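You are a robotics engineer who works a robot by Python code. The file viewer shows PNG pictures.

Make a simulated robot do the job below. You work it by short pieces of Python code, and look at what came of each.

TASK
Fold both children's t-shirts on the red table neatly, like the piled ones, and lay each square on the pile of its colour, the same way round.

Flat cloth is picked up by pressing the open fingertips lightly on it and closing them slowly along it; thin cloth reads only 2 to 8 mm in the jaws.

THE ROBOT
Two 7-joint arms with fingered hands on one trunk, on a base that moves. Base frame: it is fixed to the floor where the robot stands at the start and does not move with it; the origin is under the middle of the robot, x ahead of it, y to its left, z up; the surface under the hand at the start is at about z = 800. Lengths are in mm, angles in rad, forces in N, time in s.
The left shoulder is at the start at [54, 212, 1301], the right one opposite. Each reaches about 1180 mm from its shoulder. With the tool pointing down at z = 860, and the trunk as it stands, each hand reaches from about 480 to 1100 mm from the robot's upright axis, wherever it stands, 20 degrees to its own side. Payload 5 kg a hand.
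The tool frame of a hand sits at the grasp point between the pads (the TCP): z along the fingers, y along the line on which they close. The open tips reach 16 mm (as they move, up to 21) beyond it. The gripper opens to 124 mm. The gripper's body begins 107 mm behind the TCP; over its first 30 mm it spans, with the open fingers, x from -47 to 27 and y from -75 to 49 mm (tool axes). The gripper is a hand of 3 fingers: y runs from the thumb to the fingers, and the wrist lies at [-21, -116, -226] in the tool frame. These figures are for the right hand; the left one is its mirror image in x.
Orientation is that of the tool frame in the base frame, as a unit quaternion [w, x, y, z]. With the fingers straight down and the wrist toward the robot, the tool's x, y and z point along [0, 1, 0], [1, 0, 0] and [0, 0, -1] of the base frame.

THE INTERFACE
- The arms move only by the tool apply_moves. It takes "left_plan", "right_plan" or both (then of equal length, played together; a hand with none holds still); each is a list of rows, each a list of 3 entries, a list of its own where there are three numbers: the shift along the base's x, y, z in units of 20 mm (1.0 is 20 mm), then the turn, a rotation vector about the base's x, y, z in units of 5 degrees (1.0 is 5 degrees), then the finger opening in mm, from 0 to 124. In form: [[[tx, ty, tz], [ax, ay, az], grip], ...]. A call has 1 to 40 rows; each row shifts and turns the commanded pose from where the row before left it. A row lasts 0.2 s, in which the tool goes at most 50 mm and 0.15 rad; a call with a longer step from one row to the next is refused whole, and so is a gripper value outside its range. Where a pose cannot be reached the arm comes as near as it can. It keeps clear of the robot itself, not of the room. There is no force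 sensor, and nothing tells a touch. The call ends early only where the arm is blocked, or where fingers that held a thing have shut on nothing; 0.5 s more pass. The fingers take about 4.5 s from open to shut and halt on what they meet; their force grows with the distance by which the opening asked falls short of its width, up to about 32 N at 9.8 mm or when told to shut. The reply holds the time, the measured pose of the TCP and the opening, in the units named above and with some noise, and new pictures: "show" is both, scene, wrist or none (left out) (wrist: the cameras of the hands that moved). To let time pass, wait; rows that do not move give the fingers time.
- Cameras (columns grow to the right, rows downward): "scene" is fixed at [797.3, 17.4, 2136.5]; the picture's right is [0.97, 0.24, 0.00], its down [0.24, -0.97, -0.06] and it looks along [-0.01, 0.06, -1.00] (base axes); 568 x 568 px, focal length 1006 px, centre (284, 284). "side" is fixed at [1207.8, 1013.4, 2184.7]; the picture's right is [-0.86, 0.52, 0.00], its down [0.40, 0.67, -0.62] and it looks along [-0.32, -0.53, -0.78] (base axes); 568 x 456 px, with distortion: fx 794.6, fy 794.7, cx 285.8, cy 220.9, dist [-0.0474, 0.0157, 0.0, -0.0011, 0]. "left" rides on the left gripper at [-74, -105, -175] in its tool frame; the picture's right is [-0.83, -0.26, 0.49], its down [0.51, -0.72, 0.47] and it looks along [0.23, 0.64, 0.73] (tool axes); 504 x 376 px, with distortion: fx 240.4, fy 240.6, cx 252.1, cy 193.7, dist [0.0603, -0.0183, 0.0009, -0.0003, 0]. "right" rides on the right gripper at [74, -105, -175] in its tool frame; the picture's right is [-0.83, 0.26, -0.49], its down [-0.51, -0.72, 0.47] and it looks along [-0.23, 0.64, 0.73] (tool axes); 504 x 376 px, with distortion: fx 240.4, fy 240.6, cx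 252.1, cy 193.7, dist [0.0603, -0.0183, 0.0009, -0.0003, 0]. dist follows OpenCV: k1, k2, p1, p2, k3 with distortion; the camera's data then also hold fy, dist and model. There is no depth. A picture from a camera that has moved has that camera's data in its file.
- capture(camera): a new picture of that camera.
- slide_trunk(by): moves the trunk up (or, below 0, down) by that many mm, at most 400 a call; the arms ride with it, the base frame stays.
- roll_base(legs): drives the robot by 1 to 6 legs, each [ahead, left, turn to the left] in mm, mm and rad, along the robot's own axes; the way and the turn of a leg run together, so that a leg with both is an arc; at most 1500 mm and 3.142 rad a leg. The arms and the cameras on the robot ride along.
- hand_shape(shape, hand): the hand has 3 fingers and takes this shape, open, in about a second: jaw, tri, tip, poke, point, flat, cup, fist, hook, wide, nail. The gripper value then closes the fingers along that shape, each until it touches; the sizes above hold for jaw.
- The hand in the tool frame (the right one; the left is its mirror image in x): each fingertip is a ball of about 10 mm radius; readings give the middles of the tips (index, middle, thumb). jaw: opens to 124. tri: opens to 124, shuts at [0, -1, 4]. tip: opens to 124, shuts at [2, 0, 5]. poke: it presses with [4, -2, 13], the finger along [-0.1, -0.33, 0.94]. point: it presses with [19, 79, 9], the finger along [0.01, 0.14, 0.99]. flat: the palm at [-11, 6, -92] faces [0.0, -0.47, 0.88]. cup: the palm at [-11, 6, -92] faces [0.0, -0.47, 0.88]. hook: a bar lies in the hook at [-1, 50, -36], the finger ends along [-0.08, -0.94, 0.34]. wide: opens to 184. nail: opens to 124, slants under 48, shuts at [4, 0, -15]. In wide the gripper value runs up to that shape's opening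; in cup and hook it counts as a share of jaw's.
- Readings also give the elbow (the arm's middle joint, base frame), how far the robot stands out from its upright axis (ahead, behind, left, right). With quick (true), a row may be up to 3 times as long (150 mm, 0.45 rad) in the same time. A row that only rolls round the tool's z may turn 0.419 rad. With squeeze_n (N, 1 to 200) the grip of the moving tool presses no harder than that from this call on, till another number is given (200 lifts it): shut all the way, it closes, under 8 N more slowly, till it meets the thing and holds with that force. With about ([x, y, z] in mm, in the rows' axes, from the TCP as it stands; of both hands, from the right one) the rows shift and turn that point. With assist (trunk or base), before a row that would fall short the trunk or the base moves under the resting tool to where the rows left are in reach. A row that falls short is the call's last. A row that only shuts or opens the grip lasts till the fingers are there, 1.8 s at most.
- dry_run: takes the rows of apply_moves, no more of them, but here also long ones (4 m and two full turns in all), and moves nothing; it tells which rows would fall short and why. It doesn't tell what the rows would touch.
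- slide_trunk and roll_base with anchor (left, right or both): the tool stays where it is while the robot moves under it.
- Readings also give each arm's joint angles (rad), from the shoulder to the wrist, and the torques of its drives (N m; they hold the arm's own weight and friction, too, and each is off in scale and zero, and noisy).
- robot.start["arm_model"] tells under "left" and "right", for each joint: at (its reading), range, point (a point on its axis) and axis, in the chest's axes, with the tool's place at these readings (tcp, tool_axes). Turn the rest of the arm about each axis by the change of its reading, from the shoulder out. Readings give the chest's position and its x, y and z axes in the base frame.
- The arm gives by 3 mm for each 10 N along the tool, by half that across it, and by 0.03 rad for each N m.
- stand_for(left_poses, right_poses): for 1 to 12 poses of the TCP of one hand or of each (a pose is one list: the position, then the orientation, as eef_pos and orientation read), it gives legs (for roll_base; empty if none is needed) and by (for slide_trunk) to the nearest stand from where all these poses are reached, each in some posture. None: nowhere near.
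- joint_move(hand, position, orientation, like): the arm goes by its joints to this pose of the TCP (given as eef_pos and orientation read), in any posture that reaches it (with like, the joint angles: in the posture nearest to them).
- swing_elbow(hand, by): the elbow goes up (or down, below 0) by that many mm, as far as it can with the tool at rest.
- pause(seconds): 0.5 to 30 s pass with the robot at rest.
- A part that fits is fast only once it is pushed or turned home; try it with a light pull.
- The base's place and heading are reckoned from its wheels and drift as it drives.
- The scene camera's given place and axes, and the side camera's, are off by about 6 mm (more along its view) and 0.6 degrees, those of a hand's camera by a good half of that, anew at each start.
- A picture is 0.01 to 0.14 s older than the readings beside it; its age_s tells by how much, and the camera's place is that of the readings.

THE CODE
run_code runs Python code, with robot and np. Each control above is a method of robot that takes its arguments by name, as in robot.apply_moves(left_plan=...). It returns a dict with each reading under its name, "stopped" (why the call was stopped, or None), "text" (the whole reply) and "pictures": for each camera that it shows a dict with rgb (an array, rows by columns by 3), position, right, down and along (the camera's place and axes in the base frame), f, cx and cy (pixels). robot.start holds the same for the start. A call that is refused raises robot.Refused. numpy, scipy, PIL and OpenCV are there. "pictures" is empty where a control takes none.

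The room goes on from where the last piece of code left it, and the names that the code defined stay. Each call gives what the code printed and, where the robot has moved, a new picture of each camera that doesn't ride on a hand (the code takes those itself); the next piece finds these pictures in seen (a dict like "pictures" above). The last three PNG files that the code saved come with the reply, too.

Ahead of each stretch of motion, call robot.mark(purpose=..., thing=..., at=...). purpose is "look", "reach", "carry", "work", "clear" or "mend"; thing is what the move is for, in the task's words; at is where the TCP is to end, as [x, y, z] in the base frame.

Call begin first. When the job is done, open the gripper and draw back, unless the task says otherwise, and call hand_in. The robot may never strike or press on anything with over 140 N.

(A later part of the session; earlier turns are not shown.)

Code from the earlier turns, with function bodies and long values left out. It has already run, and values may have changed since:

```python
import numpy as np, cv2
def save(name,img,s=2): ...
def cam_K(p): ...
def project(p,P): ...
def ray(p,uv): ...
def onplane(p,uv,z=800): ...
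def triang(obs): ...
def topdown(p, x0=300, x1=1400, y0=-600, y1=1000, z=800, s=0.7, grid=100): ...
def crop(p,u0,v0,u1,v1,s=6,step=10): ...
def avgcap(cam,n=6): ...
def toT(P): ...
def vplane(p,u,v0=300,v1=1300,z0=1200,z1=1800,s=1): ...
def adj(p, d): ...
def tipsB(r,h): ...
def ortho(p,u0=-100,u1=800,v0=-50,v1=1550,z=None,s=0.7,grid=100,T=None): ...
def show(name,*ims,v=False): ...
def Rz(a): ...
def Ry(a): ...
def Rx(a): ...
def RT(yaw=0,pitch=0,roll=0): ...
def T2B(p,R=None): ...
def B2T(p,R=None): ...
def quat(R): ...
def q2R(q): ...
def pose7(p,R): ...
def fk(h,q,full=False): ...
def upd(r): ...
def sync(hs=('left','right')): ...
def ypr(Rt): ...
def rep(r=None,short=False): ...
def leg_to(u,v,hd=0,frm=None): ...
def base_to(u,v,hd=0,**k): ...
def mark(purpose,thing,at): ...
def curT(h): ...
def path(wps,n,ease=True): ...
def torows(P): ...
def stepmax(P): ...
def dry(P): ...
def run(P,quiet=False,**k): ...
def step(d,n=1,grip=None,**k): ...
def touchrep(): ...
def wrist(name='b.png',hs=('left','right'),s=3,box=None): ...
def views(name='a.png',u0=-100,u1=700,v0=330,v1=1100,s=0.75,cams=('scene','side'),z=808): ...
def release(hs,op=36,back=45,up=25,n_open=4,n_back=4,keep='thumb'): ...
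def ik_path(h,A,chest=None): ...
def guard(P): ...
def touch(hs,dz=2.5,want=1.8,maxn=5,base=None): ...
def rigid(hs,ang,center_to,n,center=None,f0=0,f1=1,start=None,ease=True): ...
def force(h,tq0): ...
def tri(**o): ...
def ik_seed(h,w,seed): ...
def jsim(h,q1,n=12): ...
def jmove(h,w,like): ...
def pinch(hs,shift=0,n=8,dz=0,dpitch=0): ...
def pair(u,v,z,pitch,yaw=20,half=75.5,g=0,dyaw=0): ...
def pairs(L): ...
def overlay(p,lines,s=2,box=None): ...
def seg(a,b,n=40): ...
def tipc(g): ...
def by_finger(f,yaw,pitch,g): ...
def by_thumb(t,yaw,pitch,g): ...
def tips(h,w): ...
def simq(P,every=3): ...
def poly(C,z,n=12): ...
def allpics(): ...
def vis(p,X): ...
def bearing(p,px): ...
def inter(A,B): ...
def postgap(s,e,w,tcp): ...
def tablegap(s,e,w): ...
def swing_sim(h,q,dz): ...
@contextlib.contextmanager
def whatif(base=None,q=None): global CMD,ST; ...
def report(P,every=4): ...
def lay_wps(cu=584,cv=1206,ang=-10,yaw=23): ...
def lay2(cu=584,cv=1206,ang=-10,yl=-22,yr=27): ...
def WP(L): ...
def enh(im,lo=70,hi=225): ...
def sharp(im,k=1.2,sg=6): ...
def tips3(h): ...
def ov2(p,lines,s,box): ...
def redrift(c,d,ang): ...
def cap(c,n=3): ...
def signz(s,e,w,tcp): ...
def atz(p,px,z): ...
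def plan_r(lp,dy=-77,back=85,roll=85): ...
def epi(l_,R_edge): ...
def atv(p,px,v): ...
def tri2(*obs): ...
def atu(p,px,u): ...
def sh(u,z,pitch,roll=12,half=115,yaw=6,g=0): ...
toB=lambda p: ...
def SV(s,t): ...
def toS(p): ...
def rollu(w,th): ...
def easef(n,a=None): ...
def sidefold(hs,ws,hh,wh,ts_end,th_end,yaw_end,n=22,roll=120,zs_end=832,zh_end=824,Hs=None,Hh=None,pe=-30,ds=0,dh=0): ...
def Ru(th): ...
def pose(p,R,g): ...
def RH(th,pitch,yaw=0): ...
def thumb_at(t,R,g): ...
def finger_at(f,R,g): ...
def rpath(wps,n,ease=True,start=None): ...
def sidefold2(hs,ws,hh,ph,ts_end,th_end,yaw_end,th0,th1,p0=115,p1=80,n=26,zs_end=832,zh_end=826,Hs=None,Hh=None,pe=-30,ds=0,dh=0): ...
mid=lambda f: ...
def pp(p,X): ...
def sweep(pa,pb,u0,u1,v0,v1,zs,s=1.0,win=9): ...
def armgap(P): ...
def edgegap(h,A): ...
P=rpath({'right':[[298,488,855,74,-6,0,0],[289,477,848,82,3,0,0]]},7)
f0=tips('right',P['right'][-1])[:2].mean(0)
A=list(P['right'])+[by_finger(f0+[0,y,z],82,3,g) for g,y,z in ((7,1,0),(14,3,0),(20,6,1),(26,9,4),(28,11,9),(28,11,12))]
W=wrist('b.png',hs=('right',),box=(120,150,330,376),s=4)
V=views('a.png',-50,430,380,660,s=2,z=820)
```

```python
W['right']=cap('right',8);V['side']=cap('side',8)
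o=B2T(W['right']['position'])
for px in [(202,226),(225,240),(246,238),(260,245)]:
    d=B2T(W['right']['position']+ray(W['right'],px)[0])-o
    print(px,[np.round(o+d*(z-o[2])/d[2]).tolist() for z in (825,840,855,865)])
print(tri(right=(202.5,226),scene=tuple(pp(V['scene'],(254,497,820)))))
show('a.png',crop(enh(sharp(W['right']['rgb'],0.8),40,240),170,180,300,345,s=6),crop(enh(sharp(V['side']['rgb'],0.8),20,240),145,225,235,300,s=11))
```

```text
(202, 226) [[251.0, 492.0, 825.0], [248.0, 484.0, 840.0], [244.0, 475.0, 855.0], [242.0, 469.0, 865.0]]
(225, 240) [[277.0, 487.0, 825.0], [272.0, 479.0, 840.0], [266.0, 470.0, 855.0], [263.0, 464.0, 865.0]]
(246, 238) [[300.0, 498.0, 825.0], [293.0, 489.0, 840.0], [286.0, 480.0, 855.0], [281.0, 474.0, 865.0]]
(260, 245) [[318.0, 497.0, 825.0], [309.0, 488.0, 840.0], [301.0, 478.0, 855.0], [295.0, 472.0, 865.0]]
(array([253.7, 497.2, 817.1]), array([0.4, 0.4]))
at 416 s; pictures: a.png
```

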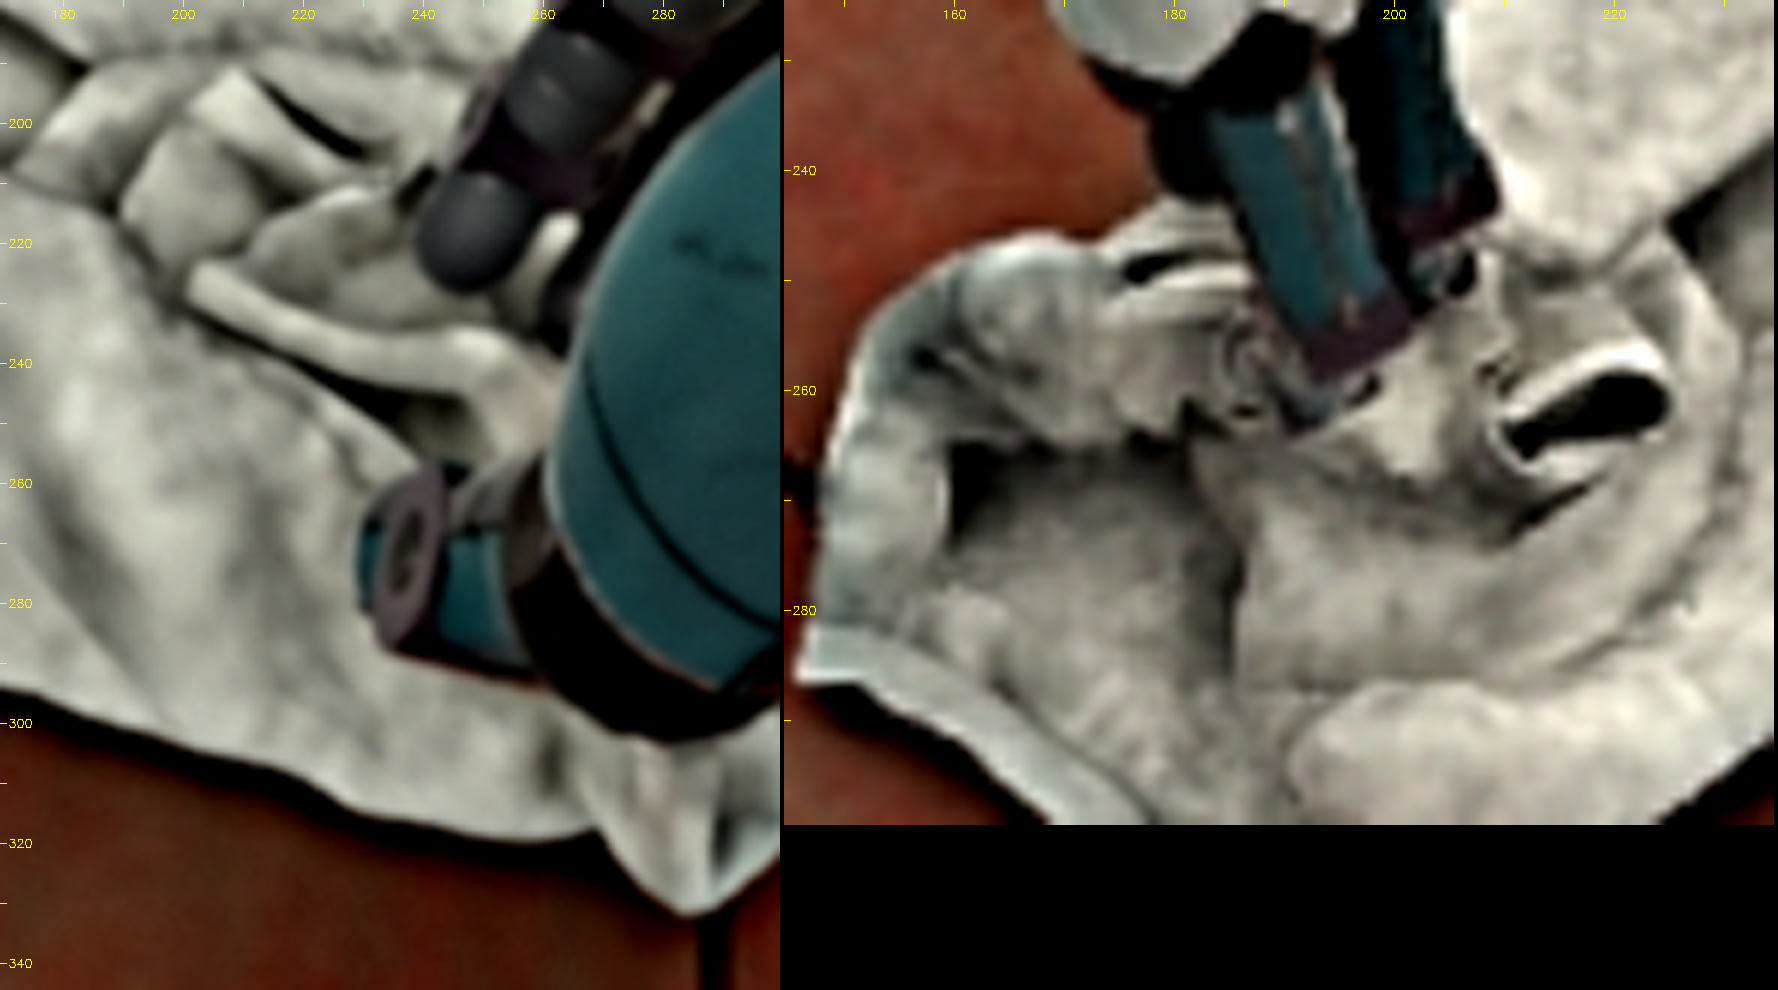

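```python
Lh=[376,586,880,-10,-3,-10,46];Rh=[368,444,880,8,-3,10,46]
wl=[pose([-40,530,905],RT(-22,52,15),40),[170,600,925,-14,18,-6,44],[330,592,900,-10,0,-10,46],Lh]
wr=[[296,468,890,74,2,1,32],[325,450,900,45,0,5,40],[358,444,892,15,-2,9,46],Rh]
P=rpath({'left':wl,'right':wr},20);print(stepmax(P));report(P,4);ag=armgap(P);print(ag)
print(edgegap('left',P['left']),min(t[2] for w in P['left'] for t in tips('left',w) if t[0]>-50))
dry(P)
```

```text
(np.float64(40.52466124914997), np.float64(0.10897098113851435))
left post gap 465 table gap 187 sign top 1172 ikerr 0 min q4 1.15
   0 [-74. 472. 861. -58.  73.] q [ 0.34  0.51 -1.12  1.95 -1.95 -1.14  1.64] el [-494.  912.  868.]
   4 [-50. 519. 899. -25.  57.] q [ 0.29  0.62 -0.94  2.28 -1.3  -0.93  1.28] el [-510.  961.  895.]
   8 [ 41. 572. 918. -16.  36.] q [ 0.57  0.75 -0.8   2.34 -0.33 -1.    0.99] el [-400. 1014.  947.]
   12 [189. 600. 924. -13.  16.] q [ 1.01  0.74 -0.82  1.97  0.46 -1.03  0.78] el [-258. 1007. 1018.]
   16 [321. 593. 902. -10.   1.] q [ 1.27  0.52 -0.87  1.44  0.76 -1.11  0.56] el [-150.  917. 1052.]
   19 [376. 586. 880. -10.  -3.] q [ 1.35  0.39 -0.89  1.15  0.83 -1.08  0.44] el [-110.  863. 1072.]
right post gap 1053 table gap 188 sign top -1 ikerr 0 min q4 1.06
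   0 [291. 474. 861.  82.   3.] q [ 1.37  0.34 -0.93  1.06  1.47 -1.22 -0.99] el [-104.  149. 1073.]
   4 [294. 469. 887.  76.   2.] q [ 1.39  0.37 -0.94  1.13  1.43 -1.2  -0.83] el [-104.  137. 1080.]
   8 [307. 460. 897.  60.   1.] q [ 1.38  0.4  -0.94  1.19  1.31 -1.13 -0.52] el [-109.  122. 1082.]
   12 [328. 449. 900.  41.  -0.] q [ 1.38  0.41 -0.95  1.22  1.14 -1.08 -0.12] el [-110.  117. 1083.]
   16 [356. 444. 893.  17.  -2.] q [ 1.38  0.39 -0.96  1.21  0.88 -1.08  0.39] el [-108.  129. 1078.]
   19 [368. 444. 880.   8.  -3.] q [ 1.37  0.36 -0.95  1.17  0.79 -1.09  0.56] el [-106.  142. 1074.]
[339. 338. 335. 331. 326. 321. 310. 295. 280. 266. 244. 225. 207. 190.
 175. 144. 117.  99.  90.  88.]
58.6 870.6
step [40.525  0.109]
every row is in reach
at 416 s; pictures: scene, side
```

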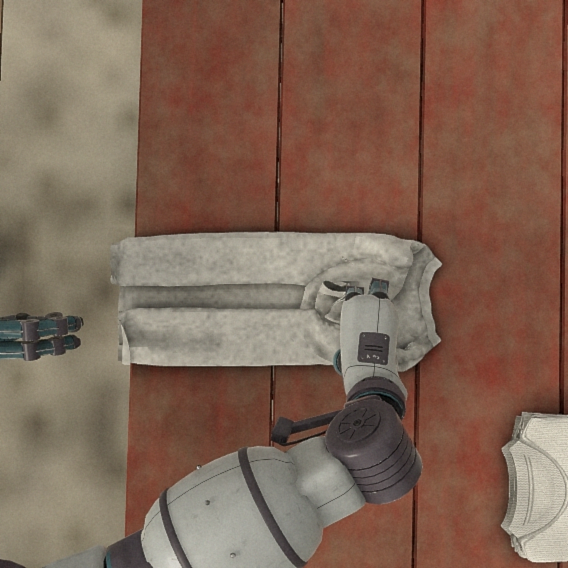

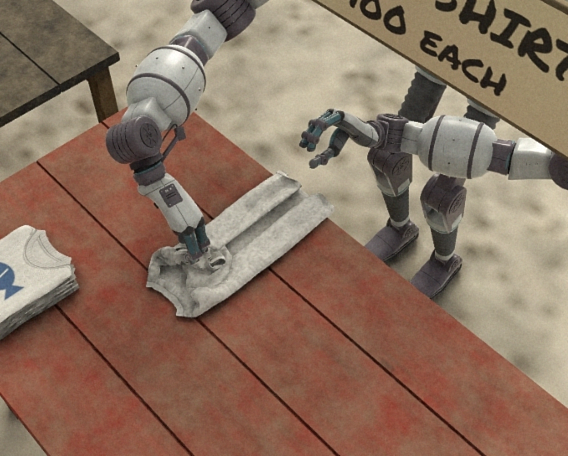

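```python
mark('reach','shoulders of the white t-shirt',[372,515,820])
run(P)
W=wrist('b.png',box=(0,0,504,376),s=1.9);V=views('a.png',-60,450,360,680,s=2.2,z=815)
```

```text
left [377.4 585.6 880.2] ypr [-10.2  -2.8 -10.1] err [ 1.4 -0.4  0.2] open 44.5 elbow [-110.  862. 1070.] q [ 1.35  0.39 -0.88  1.15  0.83 -1.09  0.43]
right [368.6 444.1 879.5] ypr [ 8.4 -3.  10.1] err [ 0.6  0.1 -0.5] open 44.6 elbow [-105.  144. 1073.] q [ 1.37  0.35 -0.95  1.17  0.79 -1.09  0.54]
base [-557.3  496.4] -0.3 chest [-521.  496. 1308.] t 420.6
at 421 s; pictures: scene, side, b.png, a.png
```

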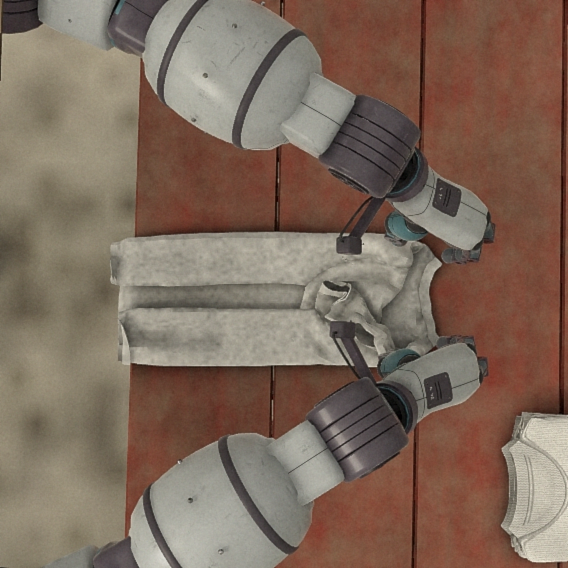

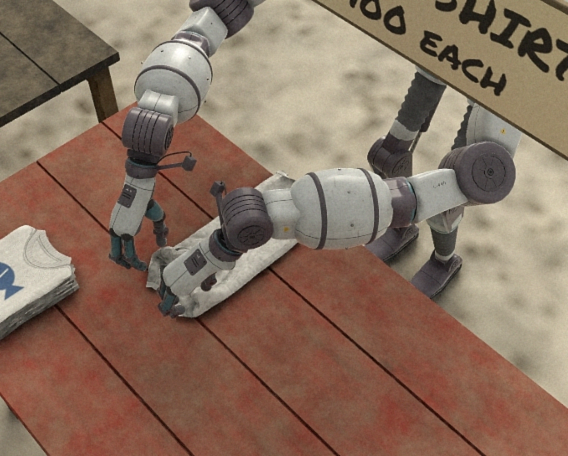

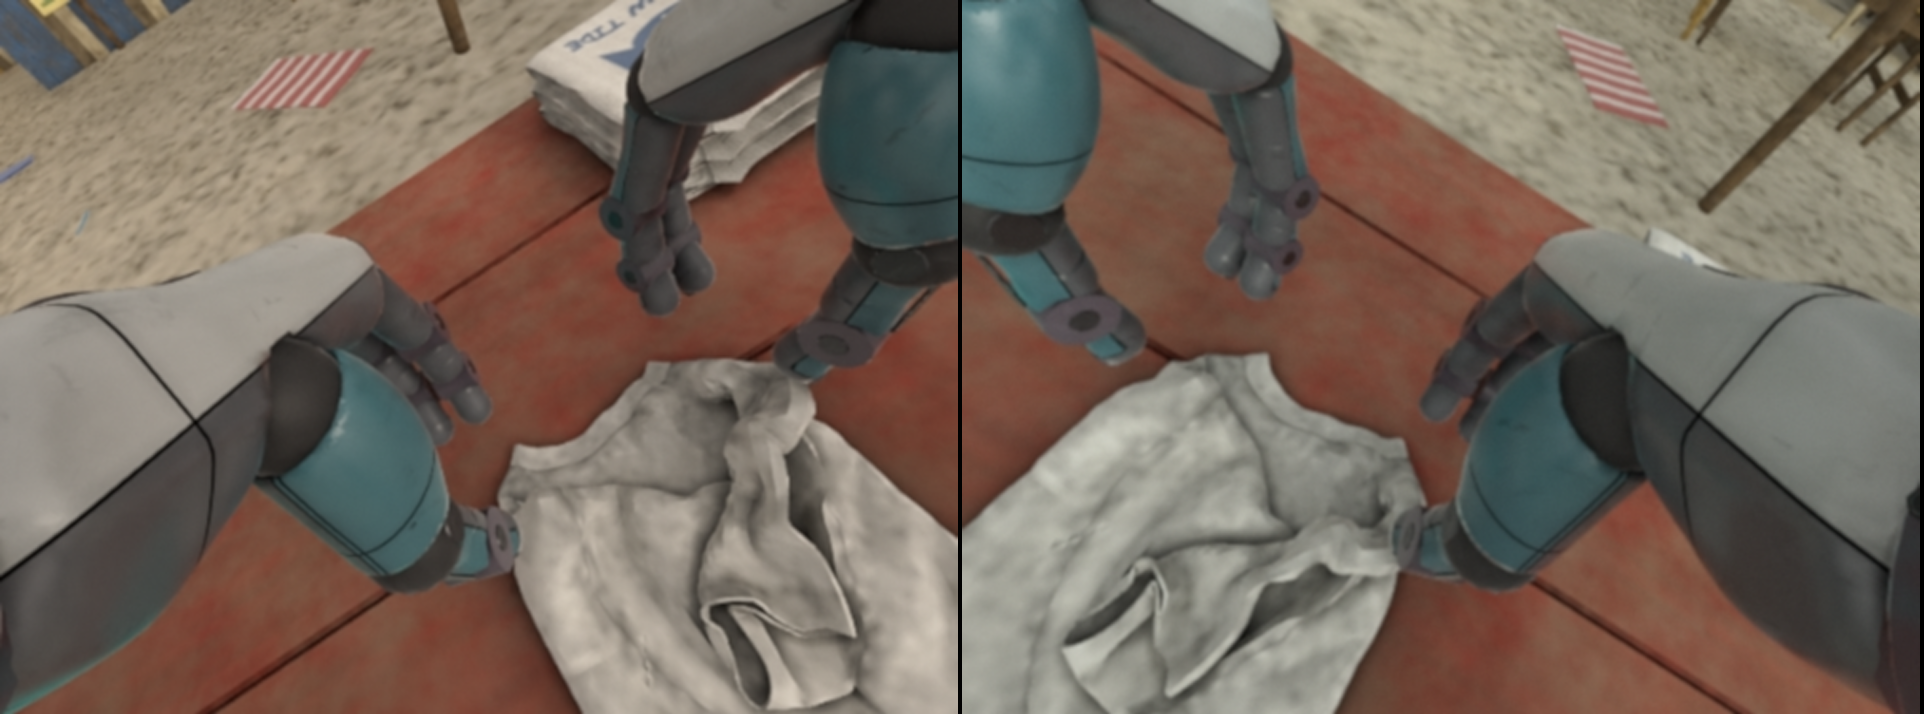

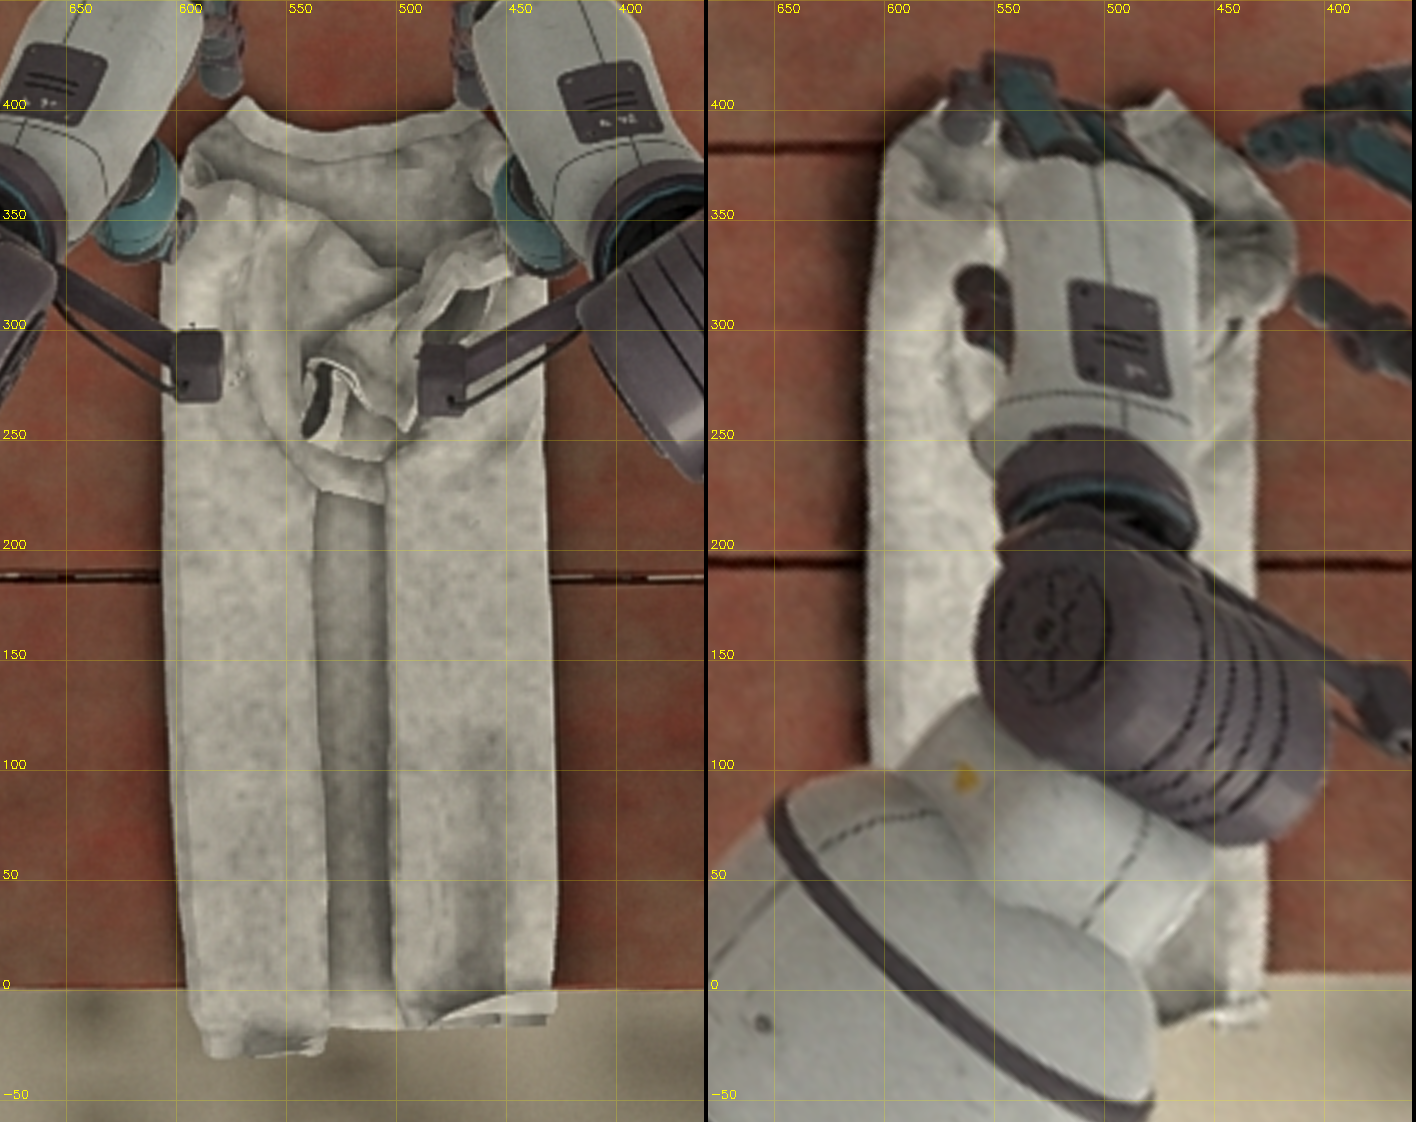

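```python
print(np.round(tips3('left'),1),np.round(tips3('right'),1))
allt=list(tips3('left'))+list(tips3('right'))
show('a.png',overlay(V['scene'],[(allt,(255,0,0))],s=6,box=(370,210,500,390)),overlay(V['side'],[(allt,(255,0,0))],s=9,box=(120,220,220,330)))
print('tipL',tri(left=(270,235),right=(162,186.5),scene=(441.5,264)),'tipR',tri(left=(341,191),right=(233,231)))
Z,Cf=sweep(W['left'],W['right'],200,430,380,640,np.arange(800,870,1.5),win=5)
Z2,Cf2=sweep(W['left'],V['scene'],200,430,380,640,np.arange(800,870,1.5),win=5)
for Z_,C_ in((Z,Cf),(Z2,Cf2)):
  print('     ',*['%3d'%v for v in range(610,409,-10)])
  for u in range(410,219,-10):
    print('%4d '%u,*[('%3d'%(Z_[min(430-u,229),640-v]-802) if C_[min(430-u,229),640-v]>0.6 else '  .') for v in range(610,409,-10)])
```

```text
[[406.6 570.3 875. ]
 [411.8 593.9 871.4]
 [344.1 590.8 876.9]] [[398.7 458.3 874.3]
 [403.4 434.  869.7]
 [335.4 440.2 877.8]]
tipL (array([409.1, 567.3, 804.7]), array([1.3, 3.1, 1.9])) tipR (array([413.7, 462.9, 793.7]), array([2.2, 2.2]))
      610 600 590 580 570 560 550 540 530 520 510 500 490 480 470 460 450 440 430 420 410
 410    .   2  11  16  17   1  -2  -2   0   7   8  11  16  11  67  65  -2  -2   .   .   .
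 400    .   .  16  17  16  -2  -2  -2  11  19  23  25  29  13   4  65  -2  -2  -2   .   .
 390    .  14  19  20  17  -2  -2  -2   .  25  35  26  23  13   8   1   0   1   2   .   .
 380    .   .  17  20   .   .  -2   0   5  23  35  13  10  31   .   7   8   4   .   .   .
 370    .   .   .   .   .   .   1   0   2  34  40  11  11   7   4   2  16   .   .   .   .
 360    .   .   .   .   .   .   .   4   2   2   4   7  11   8   .   7  14   .   .   .   .
 350    .   .  38  40  38  37  11  13   8   5   7   4   .   .   .  11  11   .   .   .   .
 340   23  25  26   .  40  32  13  14  14   8   7   5   .   .   .  59   .   .   .   .   .
 330   23  23  25  32  32  19  11  14  16  11   7  14  26   .  43  46  44   .   .   .   .
 320   20  20  22  26  23  11   8  14  16  16  16  20  25   .  46  37  50   .   7   5   4
 310   19  19  20  20  13   8   7  11  17  17  22  22   .  43  43  35   .   7   4   4   2
 300   17  17  19  14  11  10   7  13  17  17  20  20  32  38  38  28  14   7   5   5   2
 290   14  14  17  13  10   8   .  19  17  20  17  19  29  28  28  25  13   7   5   5  19
 280   46   .  64   .   8   7   .  19  20   .   .  17  25  26  25  16   .   7   4  29  23
 270   53  59  65   .   .   .   8  17  20  20  20  16  20  22  67   .   .  49  44  35  28
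 260   56  62  67   .   .   .   8  19  20  19  17   .  17   .  67  65  59  52  46  40  31
 250    .  53  67   .   .   .   .   .  17  17   5   .   .   .   .  67  62  56  49  28   .
 240    .   .   .  67   .   .   .   .   .   .   .   .   .   .   .  67  61  41   .   .   .
 230    .   .   .   .   .   .   .   .   .   .   .   .   .   .  67   .   .   .   .   .   .
 220    .   .   .   .   .   .   .   .   .   .   .   .   .   .   .   .   .   .   .   .   .
      610 600 590 580 570 560 550 540 530 520 510 500 490 480 470 460 450 440 430 420 410
 410    .   .   .  -2   .  10   8   1  -2  -2   1   0   2   2   .   .   .   .   .   .   .
 400    .   .  -2  -2   .  10   5   1  -2  -2   2   1   1   2   7   8   .   .   .   .   .
 390   61  67  -2  -2   4   7   2   1  -2  -2   1   1   4   5   5   .   .   .  43  43   .
 380   47   .   .   .   .   4   2   0  -2  -2   2   4  11  10   .   .   .   .   .   .   .
 370   49   .   .   .  20   .   7   1   .   .   .  13  14  14  14  16   .   .   .   .   .
 360   52   .   .   .  28   .   .   8   8   7   .   .  38  17  14   .   .   .   .   .  52
 350   55   .   .   .  40  50  11  10  10  10   8  10   .   .  20  20   .   .   .   .   .
 340    .   .   .   .  47   .  19  20  13  11  11   7   .   .   .   .   .   .   .   .   .
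 330    .   .  -2  26  32   .   .  37  20  13  11   .  38   .   .  55   .   .   .   .   .
 320    .   .  10  35   .  34  23  25  25  22  17  37  38  50  50  41  55   .  14  13   .
 310    .   .  19  67  23  34  26  29  35  35  38  40  52  50  50  41   .   .   .   .   .
 300    .   .   .   .   .  46  32  41  38  35  31  28  47  50  52   .   .   .   .   .   .
 290    .   .   .   .   .  43  32  34  34  34  28  29  44   .   .   .   .   .  13   .   .
 280    .   .   .   .   .  37  29  32  34   .   .   .  44   .   .   .   .   .  13   .   .
 270    .   .   .   .   .   .  31  32  32  32  34  28   .   .   .   .   .  11  11   .   .
 260    .   .   .   .   .   .  34  31  32  29  25  26  25   .   .   .   .   .   .  11   .
 250    .   .   .   .   .  -2   .   .  29  23  16  20  23   .   .  29  26   .   .   .   .
 240    .   .   .   .   .   .   .   .  29  67   .  14  16  26  25  25   .   .   .   .   .
 230    .   .   .   .   .   .   .   .   .   .   .   .   .   .  25   .   .   .   .   .   .
 220    .   .   .   .   .   .   .   .   .   .   .   .   .   .   .   .   .   .   .   .   .
at 421 s; pictures: a.png
```

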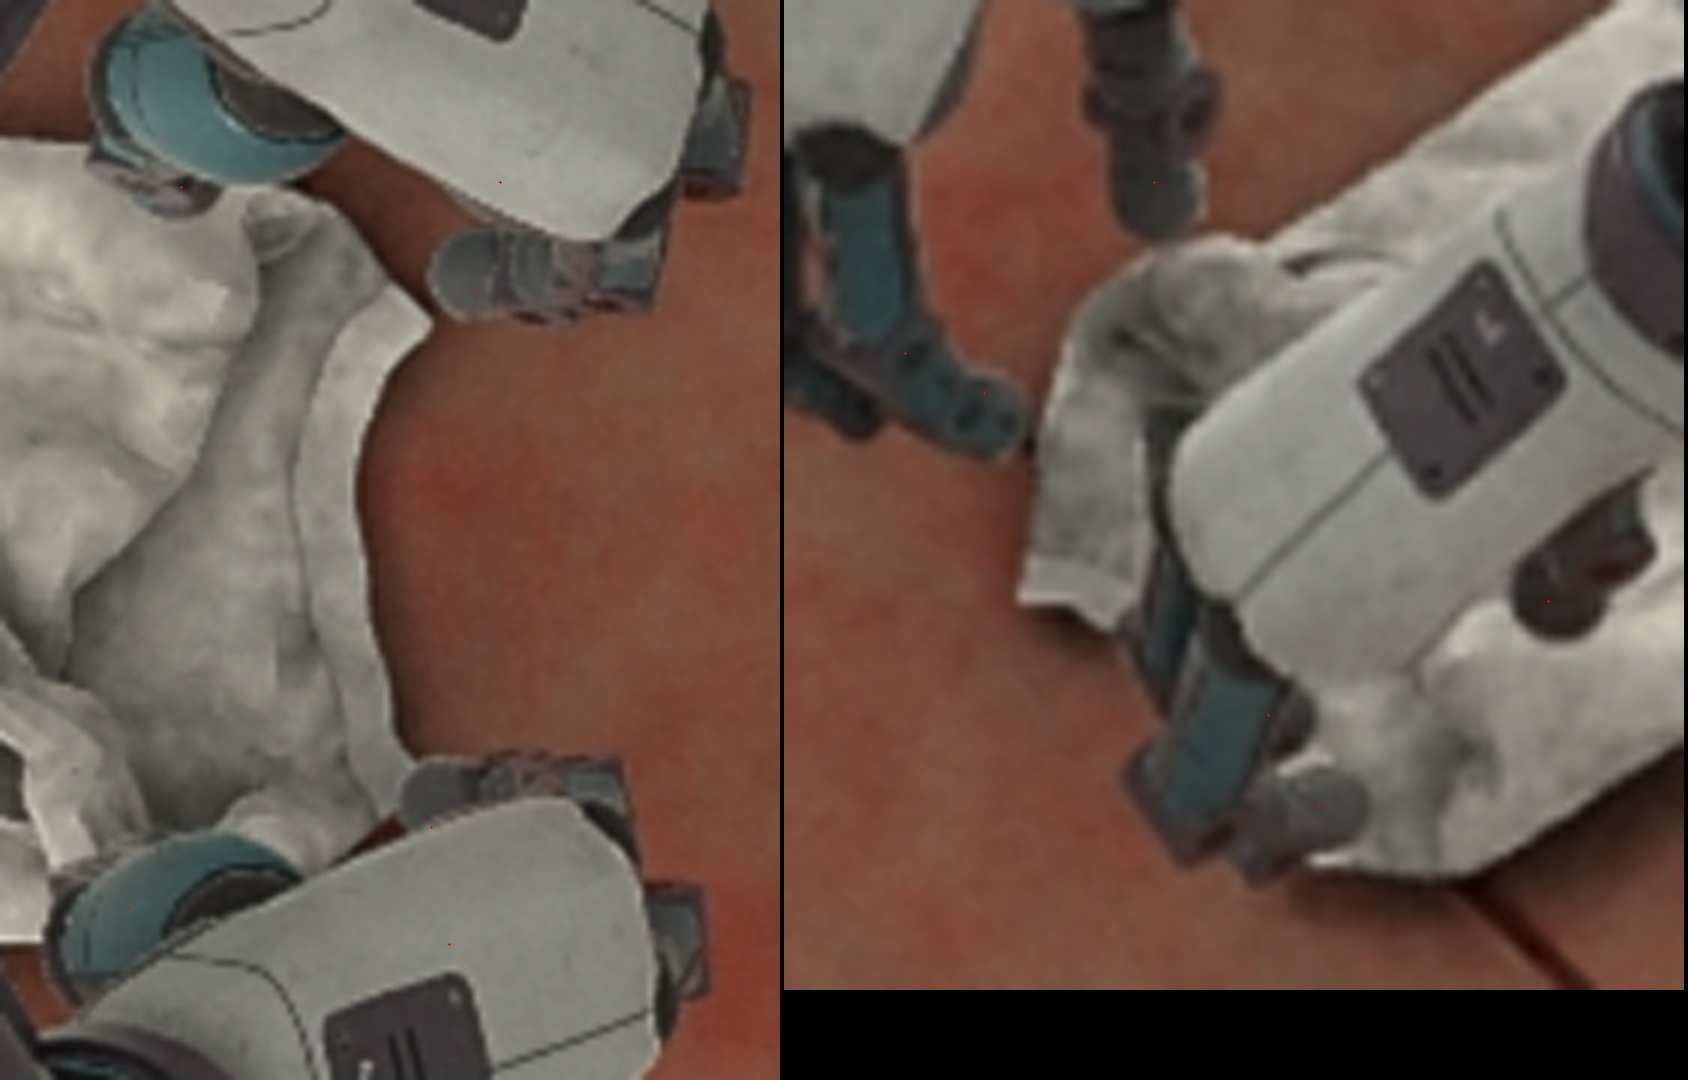

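```python
Lg=[378,580,819.5,-8,-3,-10,48];Rg=[366,440,821.5,8,-3,10,54]
print(tips('left',Lg),tips('right',Rg))
P=rpath({'left':[[378,581,840,-8,-3,-10,48],Lg],'right':[[366,440,842,8,-3,10,54],Rg]},8);print(armgap(P))
run(P,quiet=True);touchrep()
W=wrist('b.png',box=(100,100,430,376),s=2.8)
```

```text
[[410.2 566.2 814.8]
 [413.3 590.1 810. ]
 [343.1 584.3 817.8]] [[401.2 454.2 816.6]
 [404.3 430.3 811.9]
 [328.2 435.3 819.9]]
[88. 87. 87. 86. 84. 84. 83. 83.]
l cmd z 819.5 err [1.  0.1 1.2] op 47.0 tips [[-8.2, 32.3, 4.7], [15.3, 32.8, 4.6], [0.2, -34.9, 4.3]] tq [34.1  2.  14.1 10.2  0.3  1.2  0.1]
r cmd z 821.5 err [ 1.4 -0.6  1.2] op 53.4 tips [[9.4, 36.2, 4.8], [-14.6, 35.8, 4.8], [0.2, -38.3, 3.5]] tq [46.6  3.1 12.7 13.8 -0.2  0.7  0.1]
at 423 s; pictures: scene, side, b.png
```

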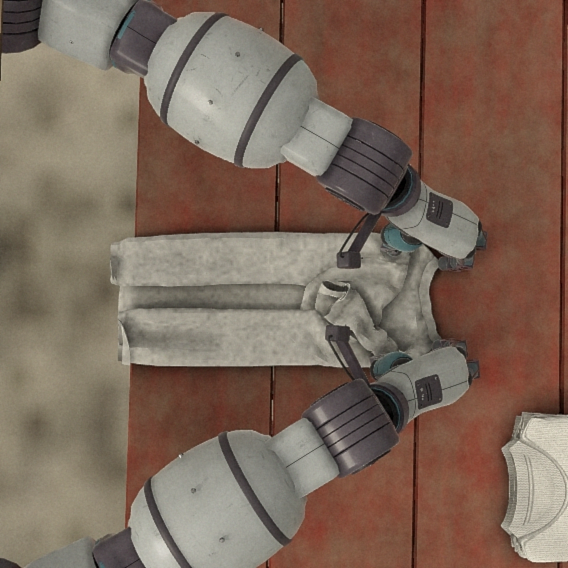

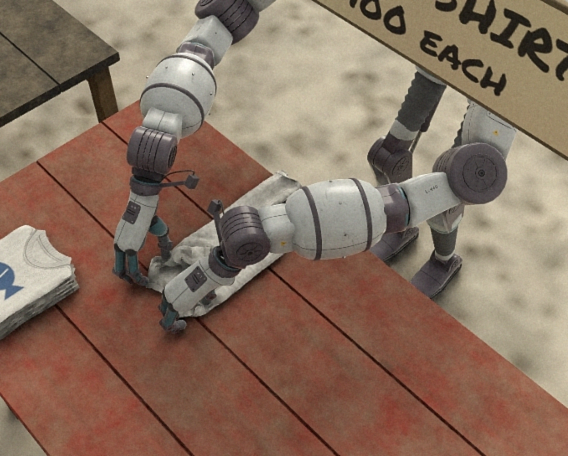

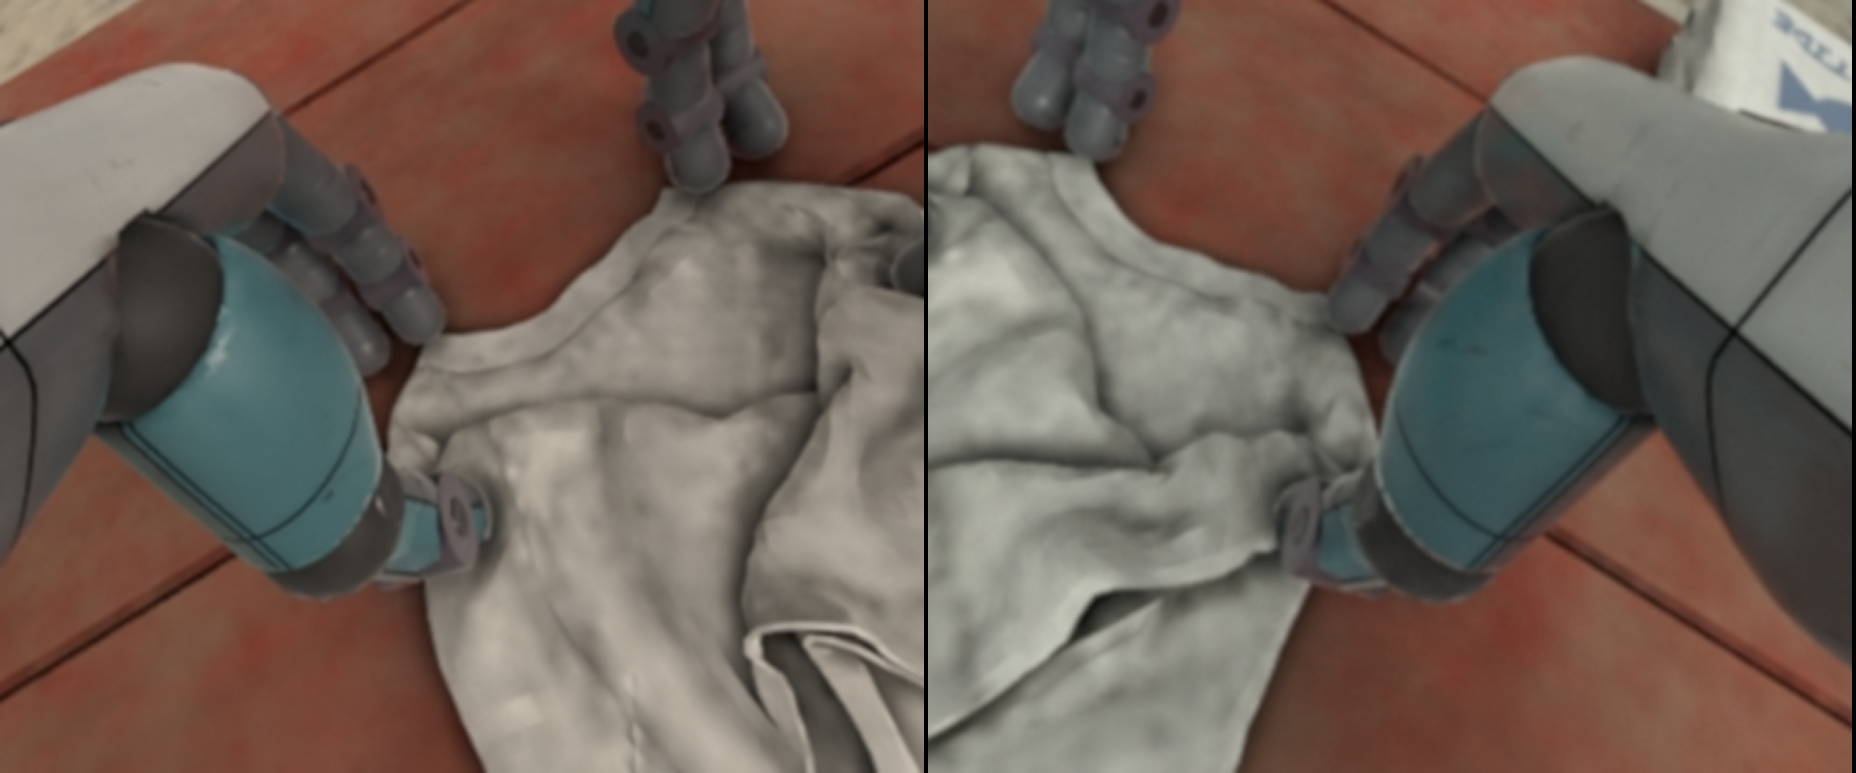

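```python
pinch(['left','right'],shift={'left':-5,'right':0},n=10,dz=-0.5)
print(np.round(tips3('left'),1),np.round(tips3('right'),1))
W=wrist('b.png',box=(100,100,430,376),s=2.8);V=views('a.png',-60,450,360,680,s=2.2,z=815)
```

```text
l cmd z 819.0 err [1.2 0.3 0. ] op 8.6 tips [[-8.7, 11.4, 3.7], [14.7, 11.2, 2.8], [-0.9, -7.7, 1.4]] tq [36.8  3.1 15.6 10.8  0.1  1.5  0.1]
r cmd z 821.0 err [ 1.  -0.2  0.1] op 8.3 tips [[9.1, 13.3, 4.2], [-15.0, 9.3, 3.1], [1.0, -7.9, 1.5]] tq [48.6  5.  14.2 14.6 -0.4  0.8  0.1]
[[384.2 570.3 816.3]
 [387.  593.3 813. ]
 [366.4 580.9 818.2]] [[378.7 451.2 817.9]
 [377.9 427.  814.9]
 [359.  439.9 820.2]]
at 427 s; pictures: scene, side, b.png, a.png
```

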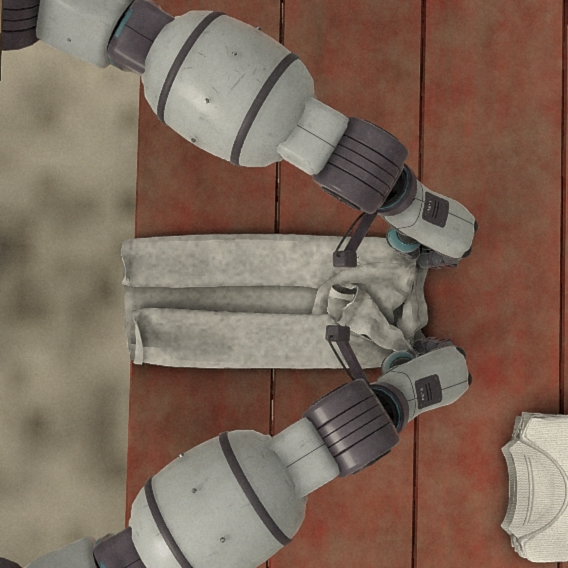

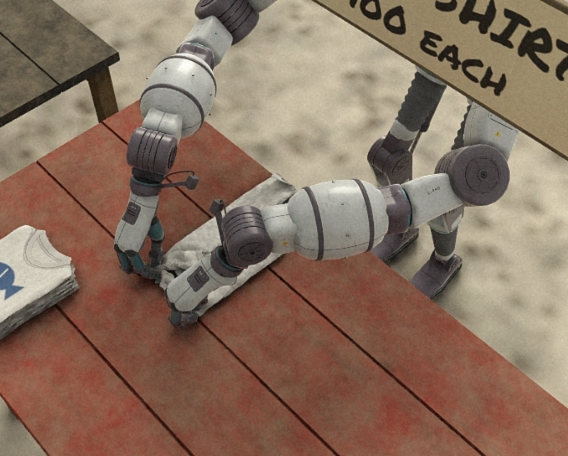

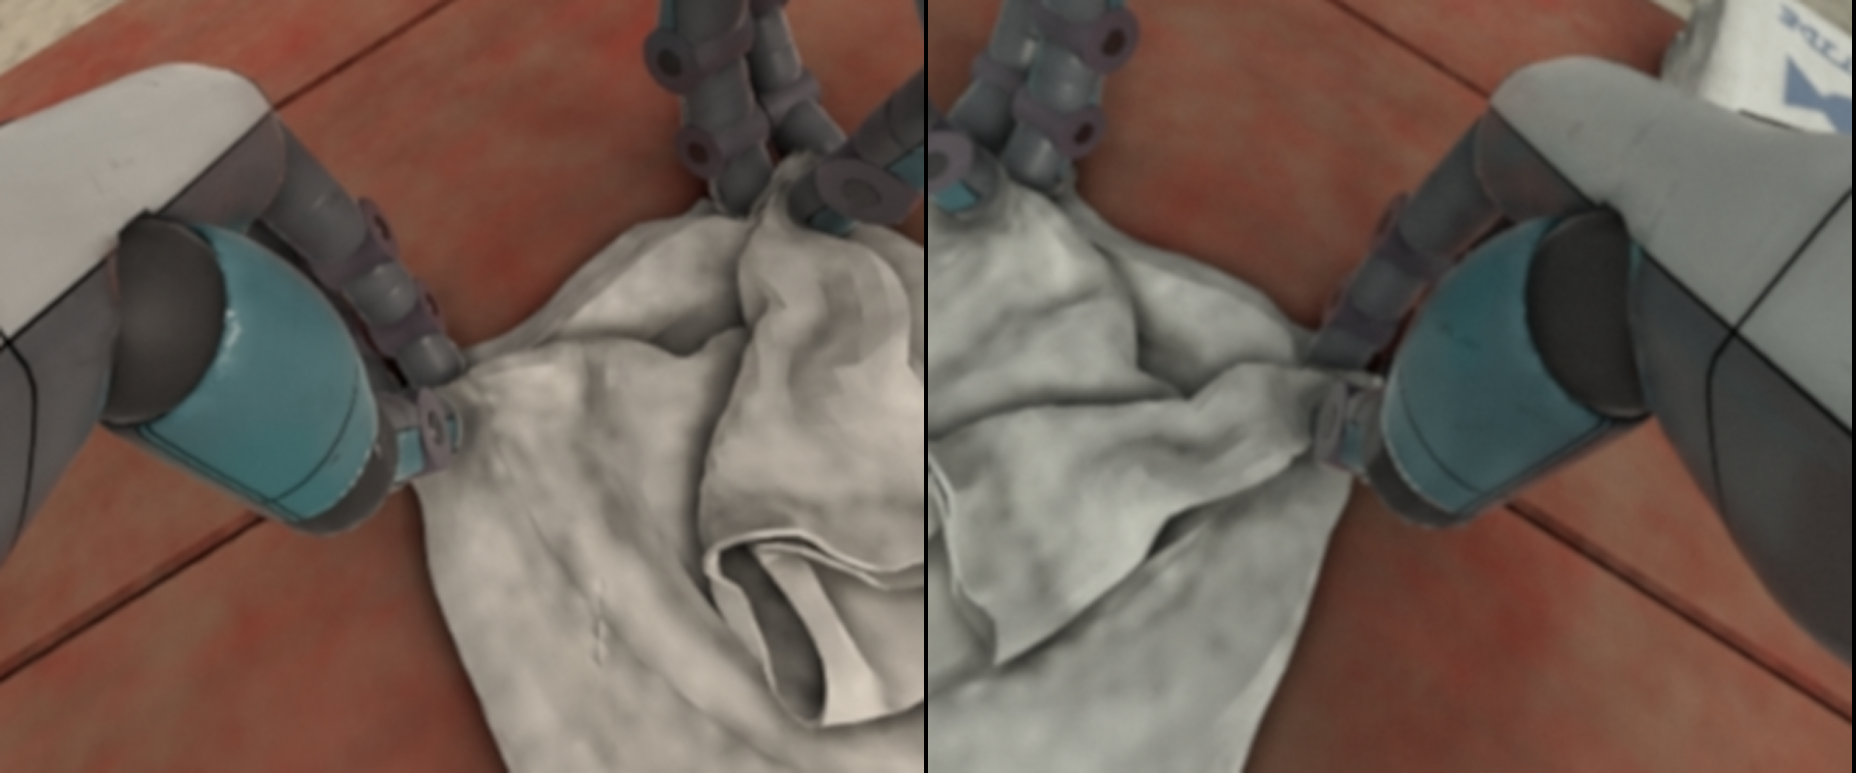

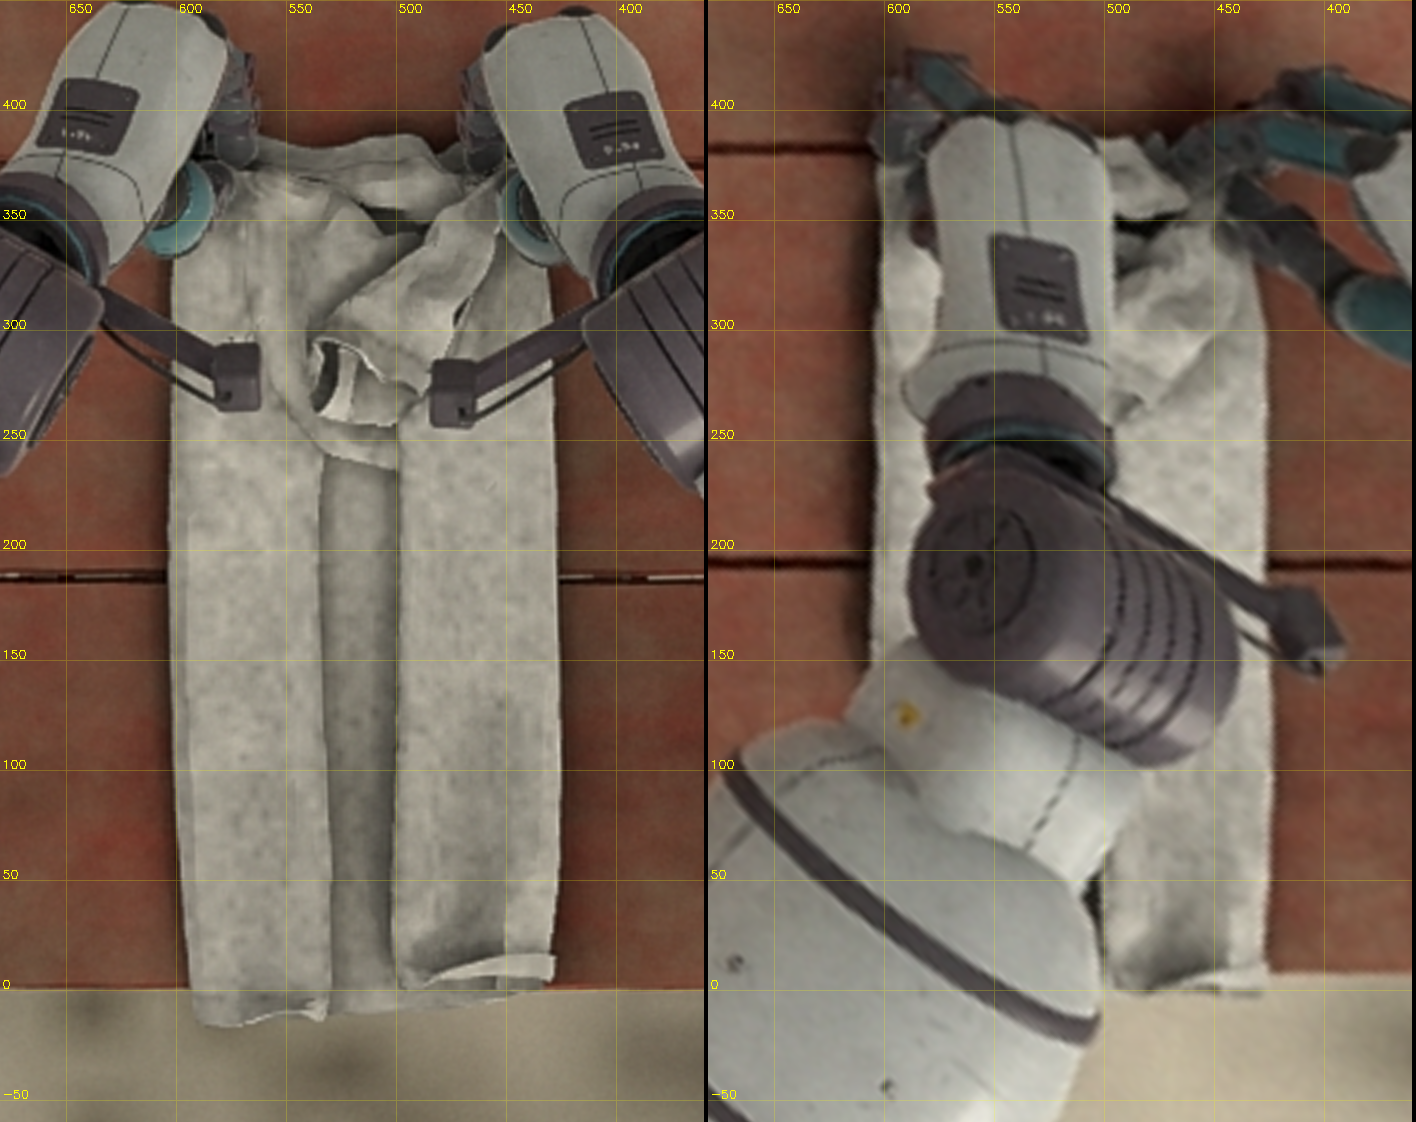

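```python
S0={h:curT(h) for h in('left','right')};E={'left':[8,S0['left'][1]-3,837],'right':[15,S0['right'][1]-3,839]}
def cross(n=24,H=140,rot=60):
    P={}
    for h in S0:
        s=S0[h];e=E[h];A=[]
        for f in easef(n):
            a=np.pi*f;c=(1-np.cos(a))/2
            A.append(pose([s[0]+(e[0]-s[0])*c,s[1]+(e[1]-s[1])*c,s[2]+(e[2]-s[2])*c+H*np.sin(a)],Ry(-rot*min(1,f*1.1))@RT(*s[3:6]),0))
        P[h]=np.array(A)
    return P
PC=cross();print(stepmax(PC));report(PC,4);print(armgap(PC));print(tips('left',PC['left'][-1]),tips('right',PC['right'][-1]))
if guard(PC) and dry(PC):
    mark('work','collar end of the white t-shirt',[12,510,838])
    run({h:PC[h][:12] for h in PC})
    W=wrist('b.png',box=(0,0,504,376),s=1.9);V=views('a.png',-100,450,360,680,s=2,z=815)
```

```text
(np.float64(26.72398897666023), np.float64(0.05357754913098913))
left post gap 480 table gap 160 sign top 1182 ikerr 0 min q4 1.11
   0 [373. 581. 823.  -8.  -2.] q [ 1.31  0.37 -0.91  1.11  0.78 -1.    0.48] el [-120.  854. 1049.]
   4 [346. 580. 893.  -8.   8.] q [ 1.25  0.49 -0.89  1.43  0.61 -0.99  0.65] el [-151.  907. 1041.]
   8 [268. 580. 951.  -9.  21.] q [ 1.11  0.63 -0.85  1.82  0.36 -1.02  0.84] el [-210.  965. 1021.]
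   12 [164. 579. 968. -10.  33.] q [ 0.89  0.73 -0.81  2.14  0.   -1.01  1.01] el [-293. 1005.  988.]
   16 [ 69. 578. 938. -11.  45.] q [ 0.56  0.76 -0.78  2.29 -0.51 -0.89  1.18] el [-404. 1017.  948.]
   20 [ 14. 578. 872. -14.  56.] q [ 0.26  0.68 -0.71  2.19 -1.18 -0.68  1.54] el [-514.  989.  913.]
   23 [  8. 578. 837. -14.  56.] q [ 0.23  0.66 -0.72  2.12 -1.31 -0.66  1.65] el [-527.  981.  908.]
right post gap 1034 table gap 163 sign top 1184 ikerr 0 min q4 1.12
   0 [366. 440. 825.   8.  -2.] q [ 1.33  0.35 -0.97  1.12  0.77 -1.    0.54] el [-116.  147. 1054.]
   4 [340. 440. 895.   8.   8.] q [ 1.28  0.47 -0.96  1.44  0.59 -1.    0.71] el [-144.   94. 1048.]
   8 [265. 439. 953.   9.  21.] q [ 1.16  0.6  -0.92  1.81  0.33 -1.04  0.9 ] el [-196.   38. 1028.]
   12 [165. 438. 970.  10.  33.] q [ 0.96  0.69 -0.9   2.13 -0.03 -1.05  1.05] el [-272.   -2.  994.]
   16 [ 73. 437. 940.  11.  45.] q [ 0.67  0.74 -0.9   2.27 -0.53 -0.95  1.22] el [-372.  -18.  952.]
   20 [ 21. 437. 874.  14.  56.] q [ 0.41  0.71 -0.89  2.17 -1.15 -0.8   1.55] el [-467.   -5.  920.]
   23 [ 15. 437. 839.  14.  56.] q [ 0.38  0.69 -0.9   2.1  -1.26 -0.78  1.64] el [-478.    1.  915.]
[83. 83. 83. 83. 83. 83. 83. 83. 83. 83. 83. 83. 83. 83. 83. 83. 83. 83.
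 83. 83. 83. 83. 83. 83.]
[[ 15.2 567.3 842.6]
 [ 20.9 591.1 842.9]
 [  5.  578.6 825.9]] [[ 22.2 447.4 844.6]
 [ 27.9 423.6 844.9]
 [ 12.  436.1 827.9]]
 guard left top under sign 1182 elbow end [-527.  981.  908.] min elbow z 908 ik err 0
 guard right top under sign 1184 elbow end [-478.    1.  915.] min elbow z 915 ik err 0
step [26.724  0.054]
every row is in reach
left [192.5 579.1 968.1] ypr [-9.  29.5 -5.3] err [ 2.  -0.1  0.1] open 0.0 elbow [-269.  995.  994.] q [ 0.95  0.7  -0.81  2.07  0.11 -1.02  0.96]
right [191.6 438.4 969.1] ypr [ 9.6 29.5  4.5] err [ 1.1 -0.1 -0.9] open 0.0 elbow [-249.    6. 1003.] q [ 1.02  0.67 -0.9   2.06  0.08 -1.05  1.01]
base [-557.1  496.4] -0.3 chest [-520.  496. 1308.] t 429.8
at 431 s; pictures: scene, side, b.png, a.png
```

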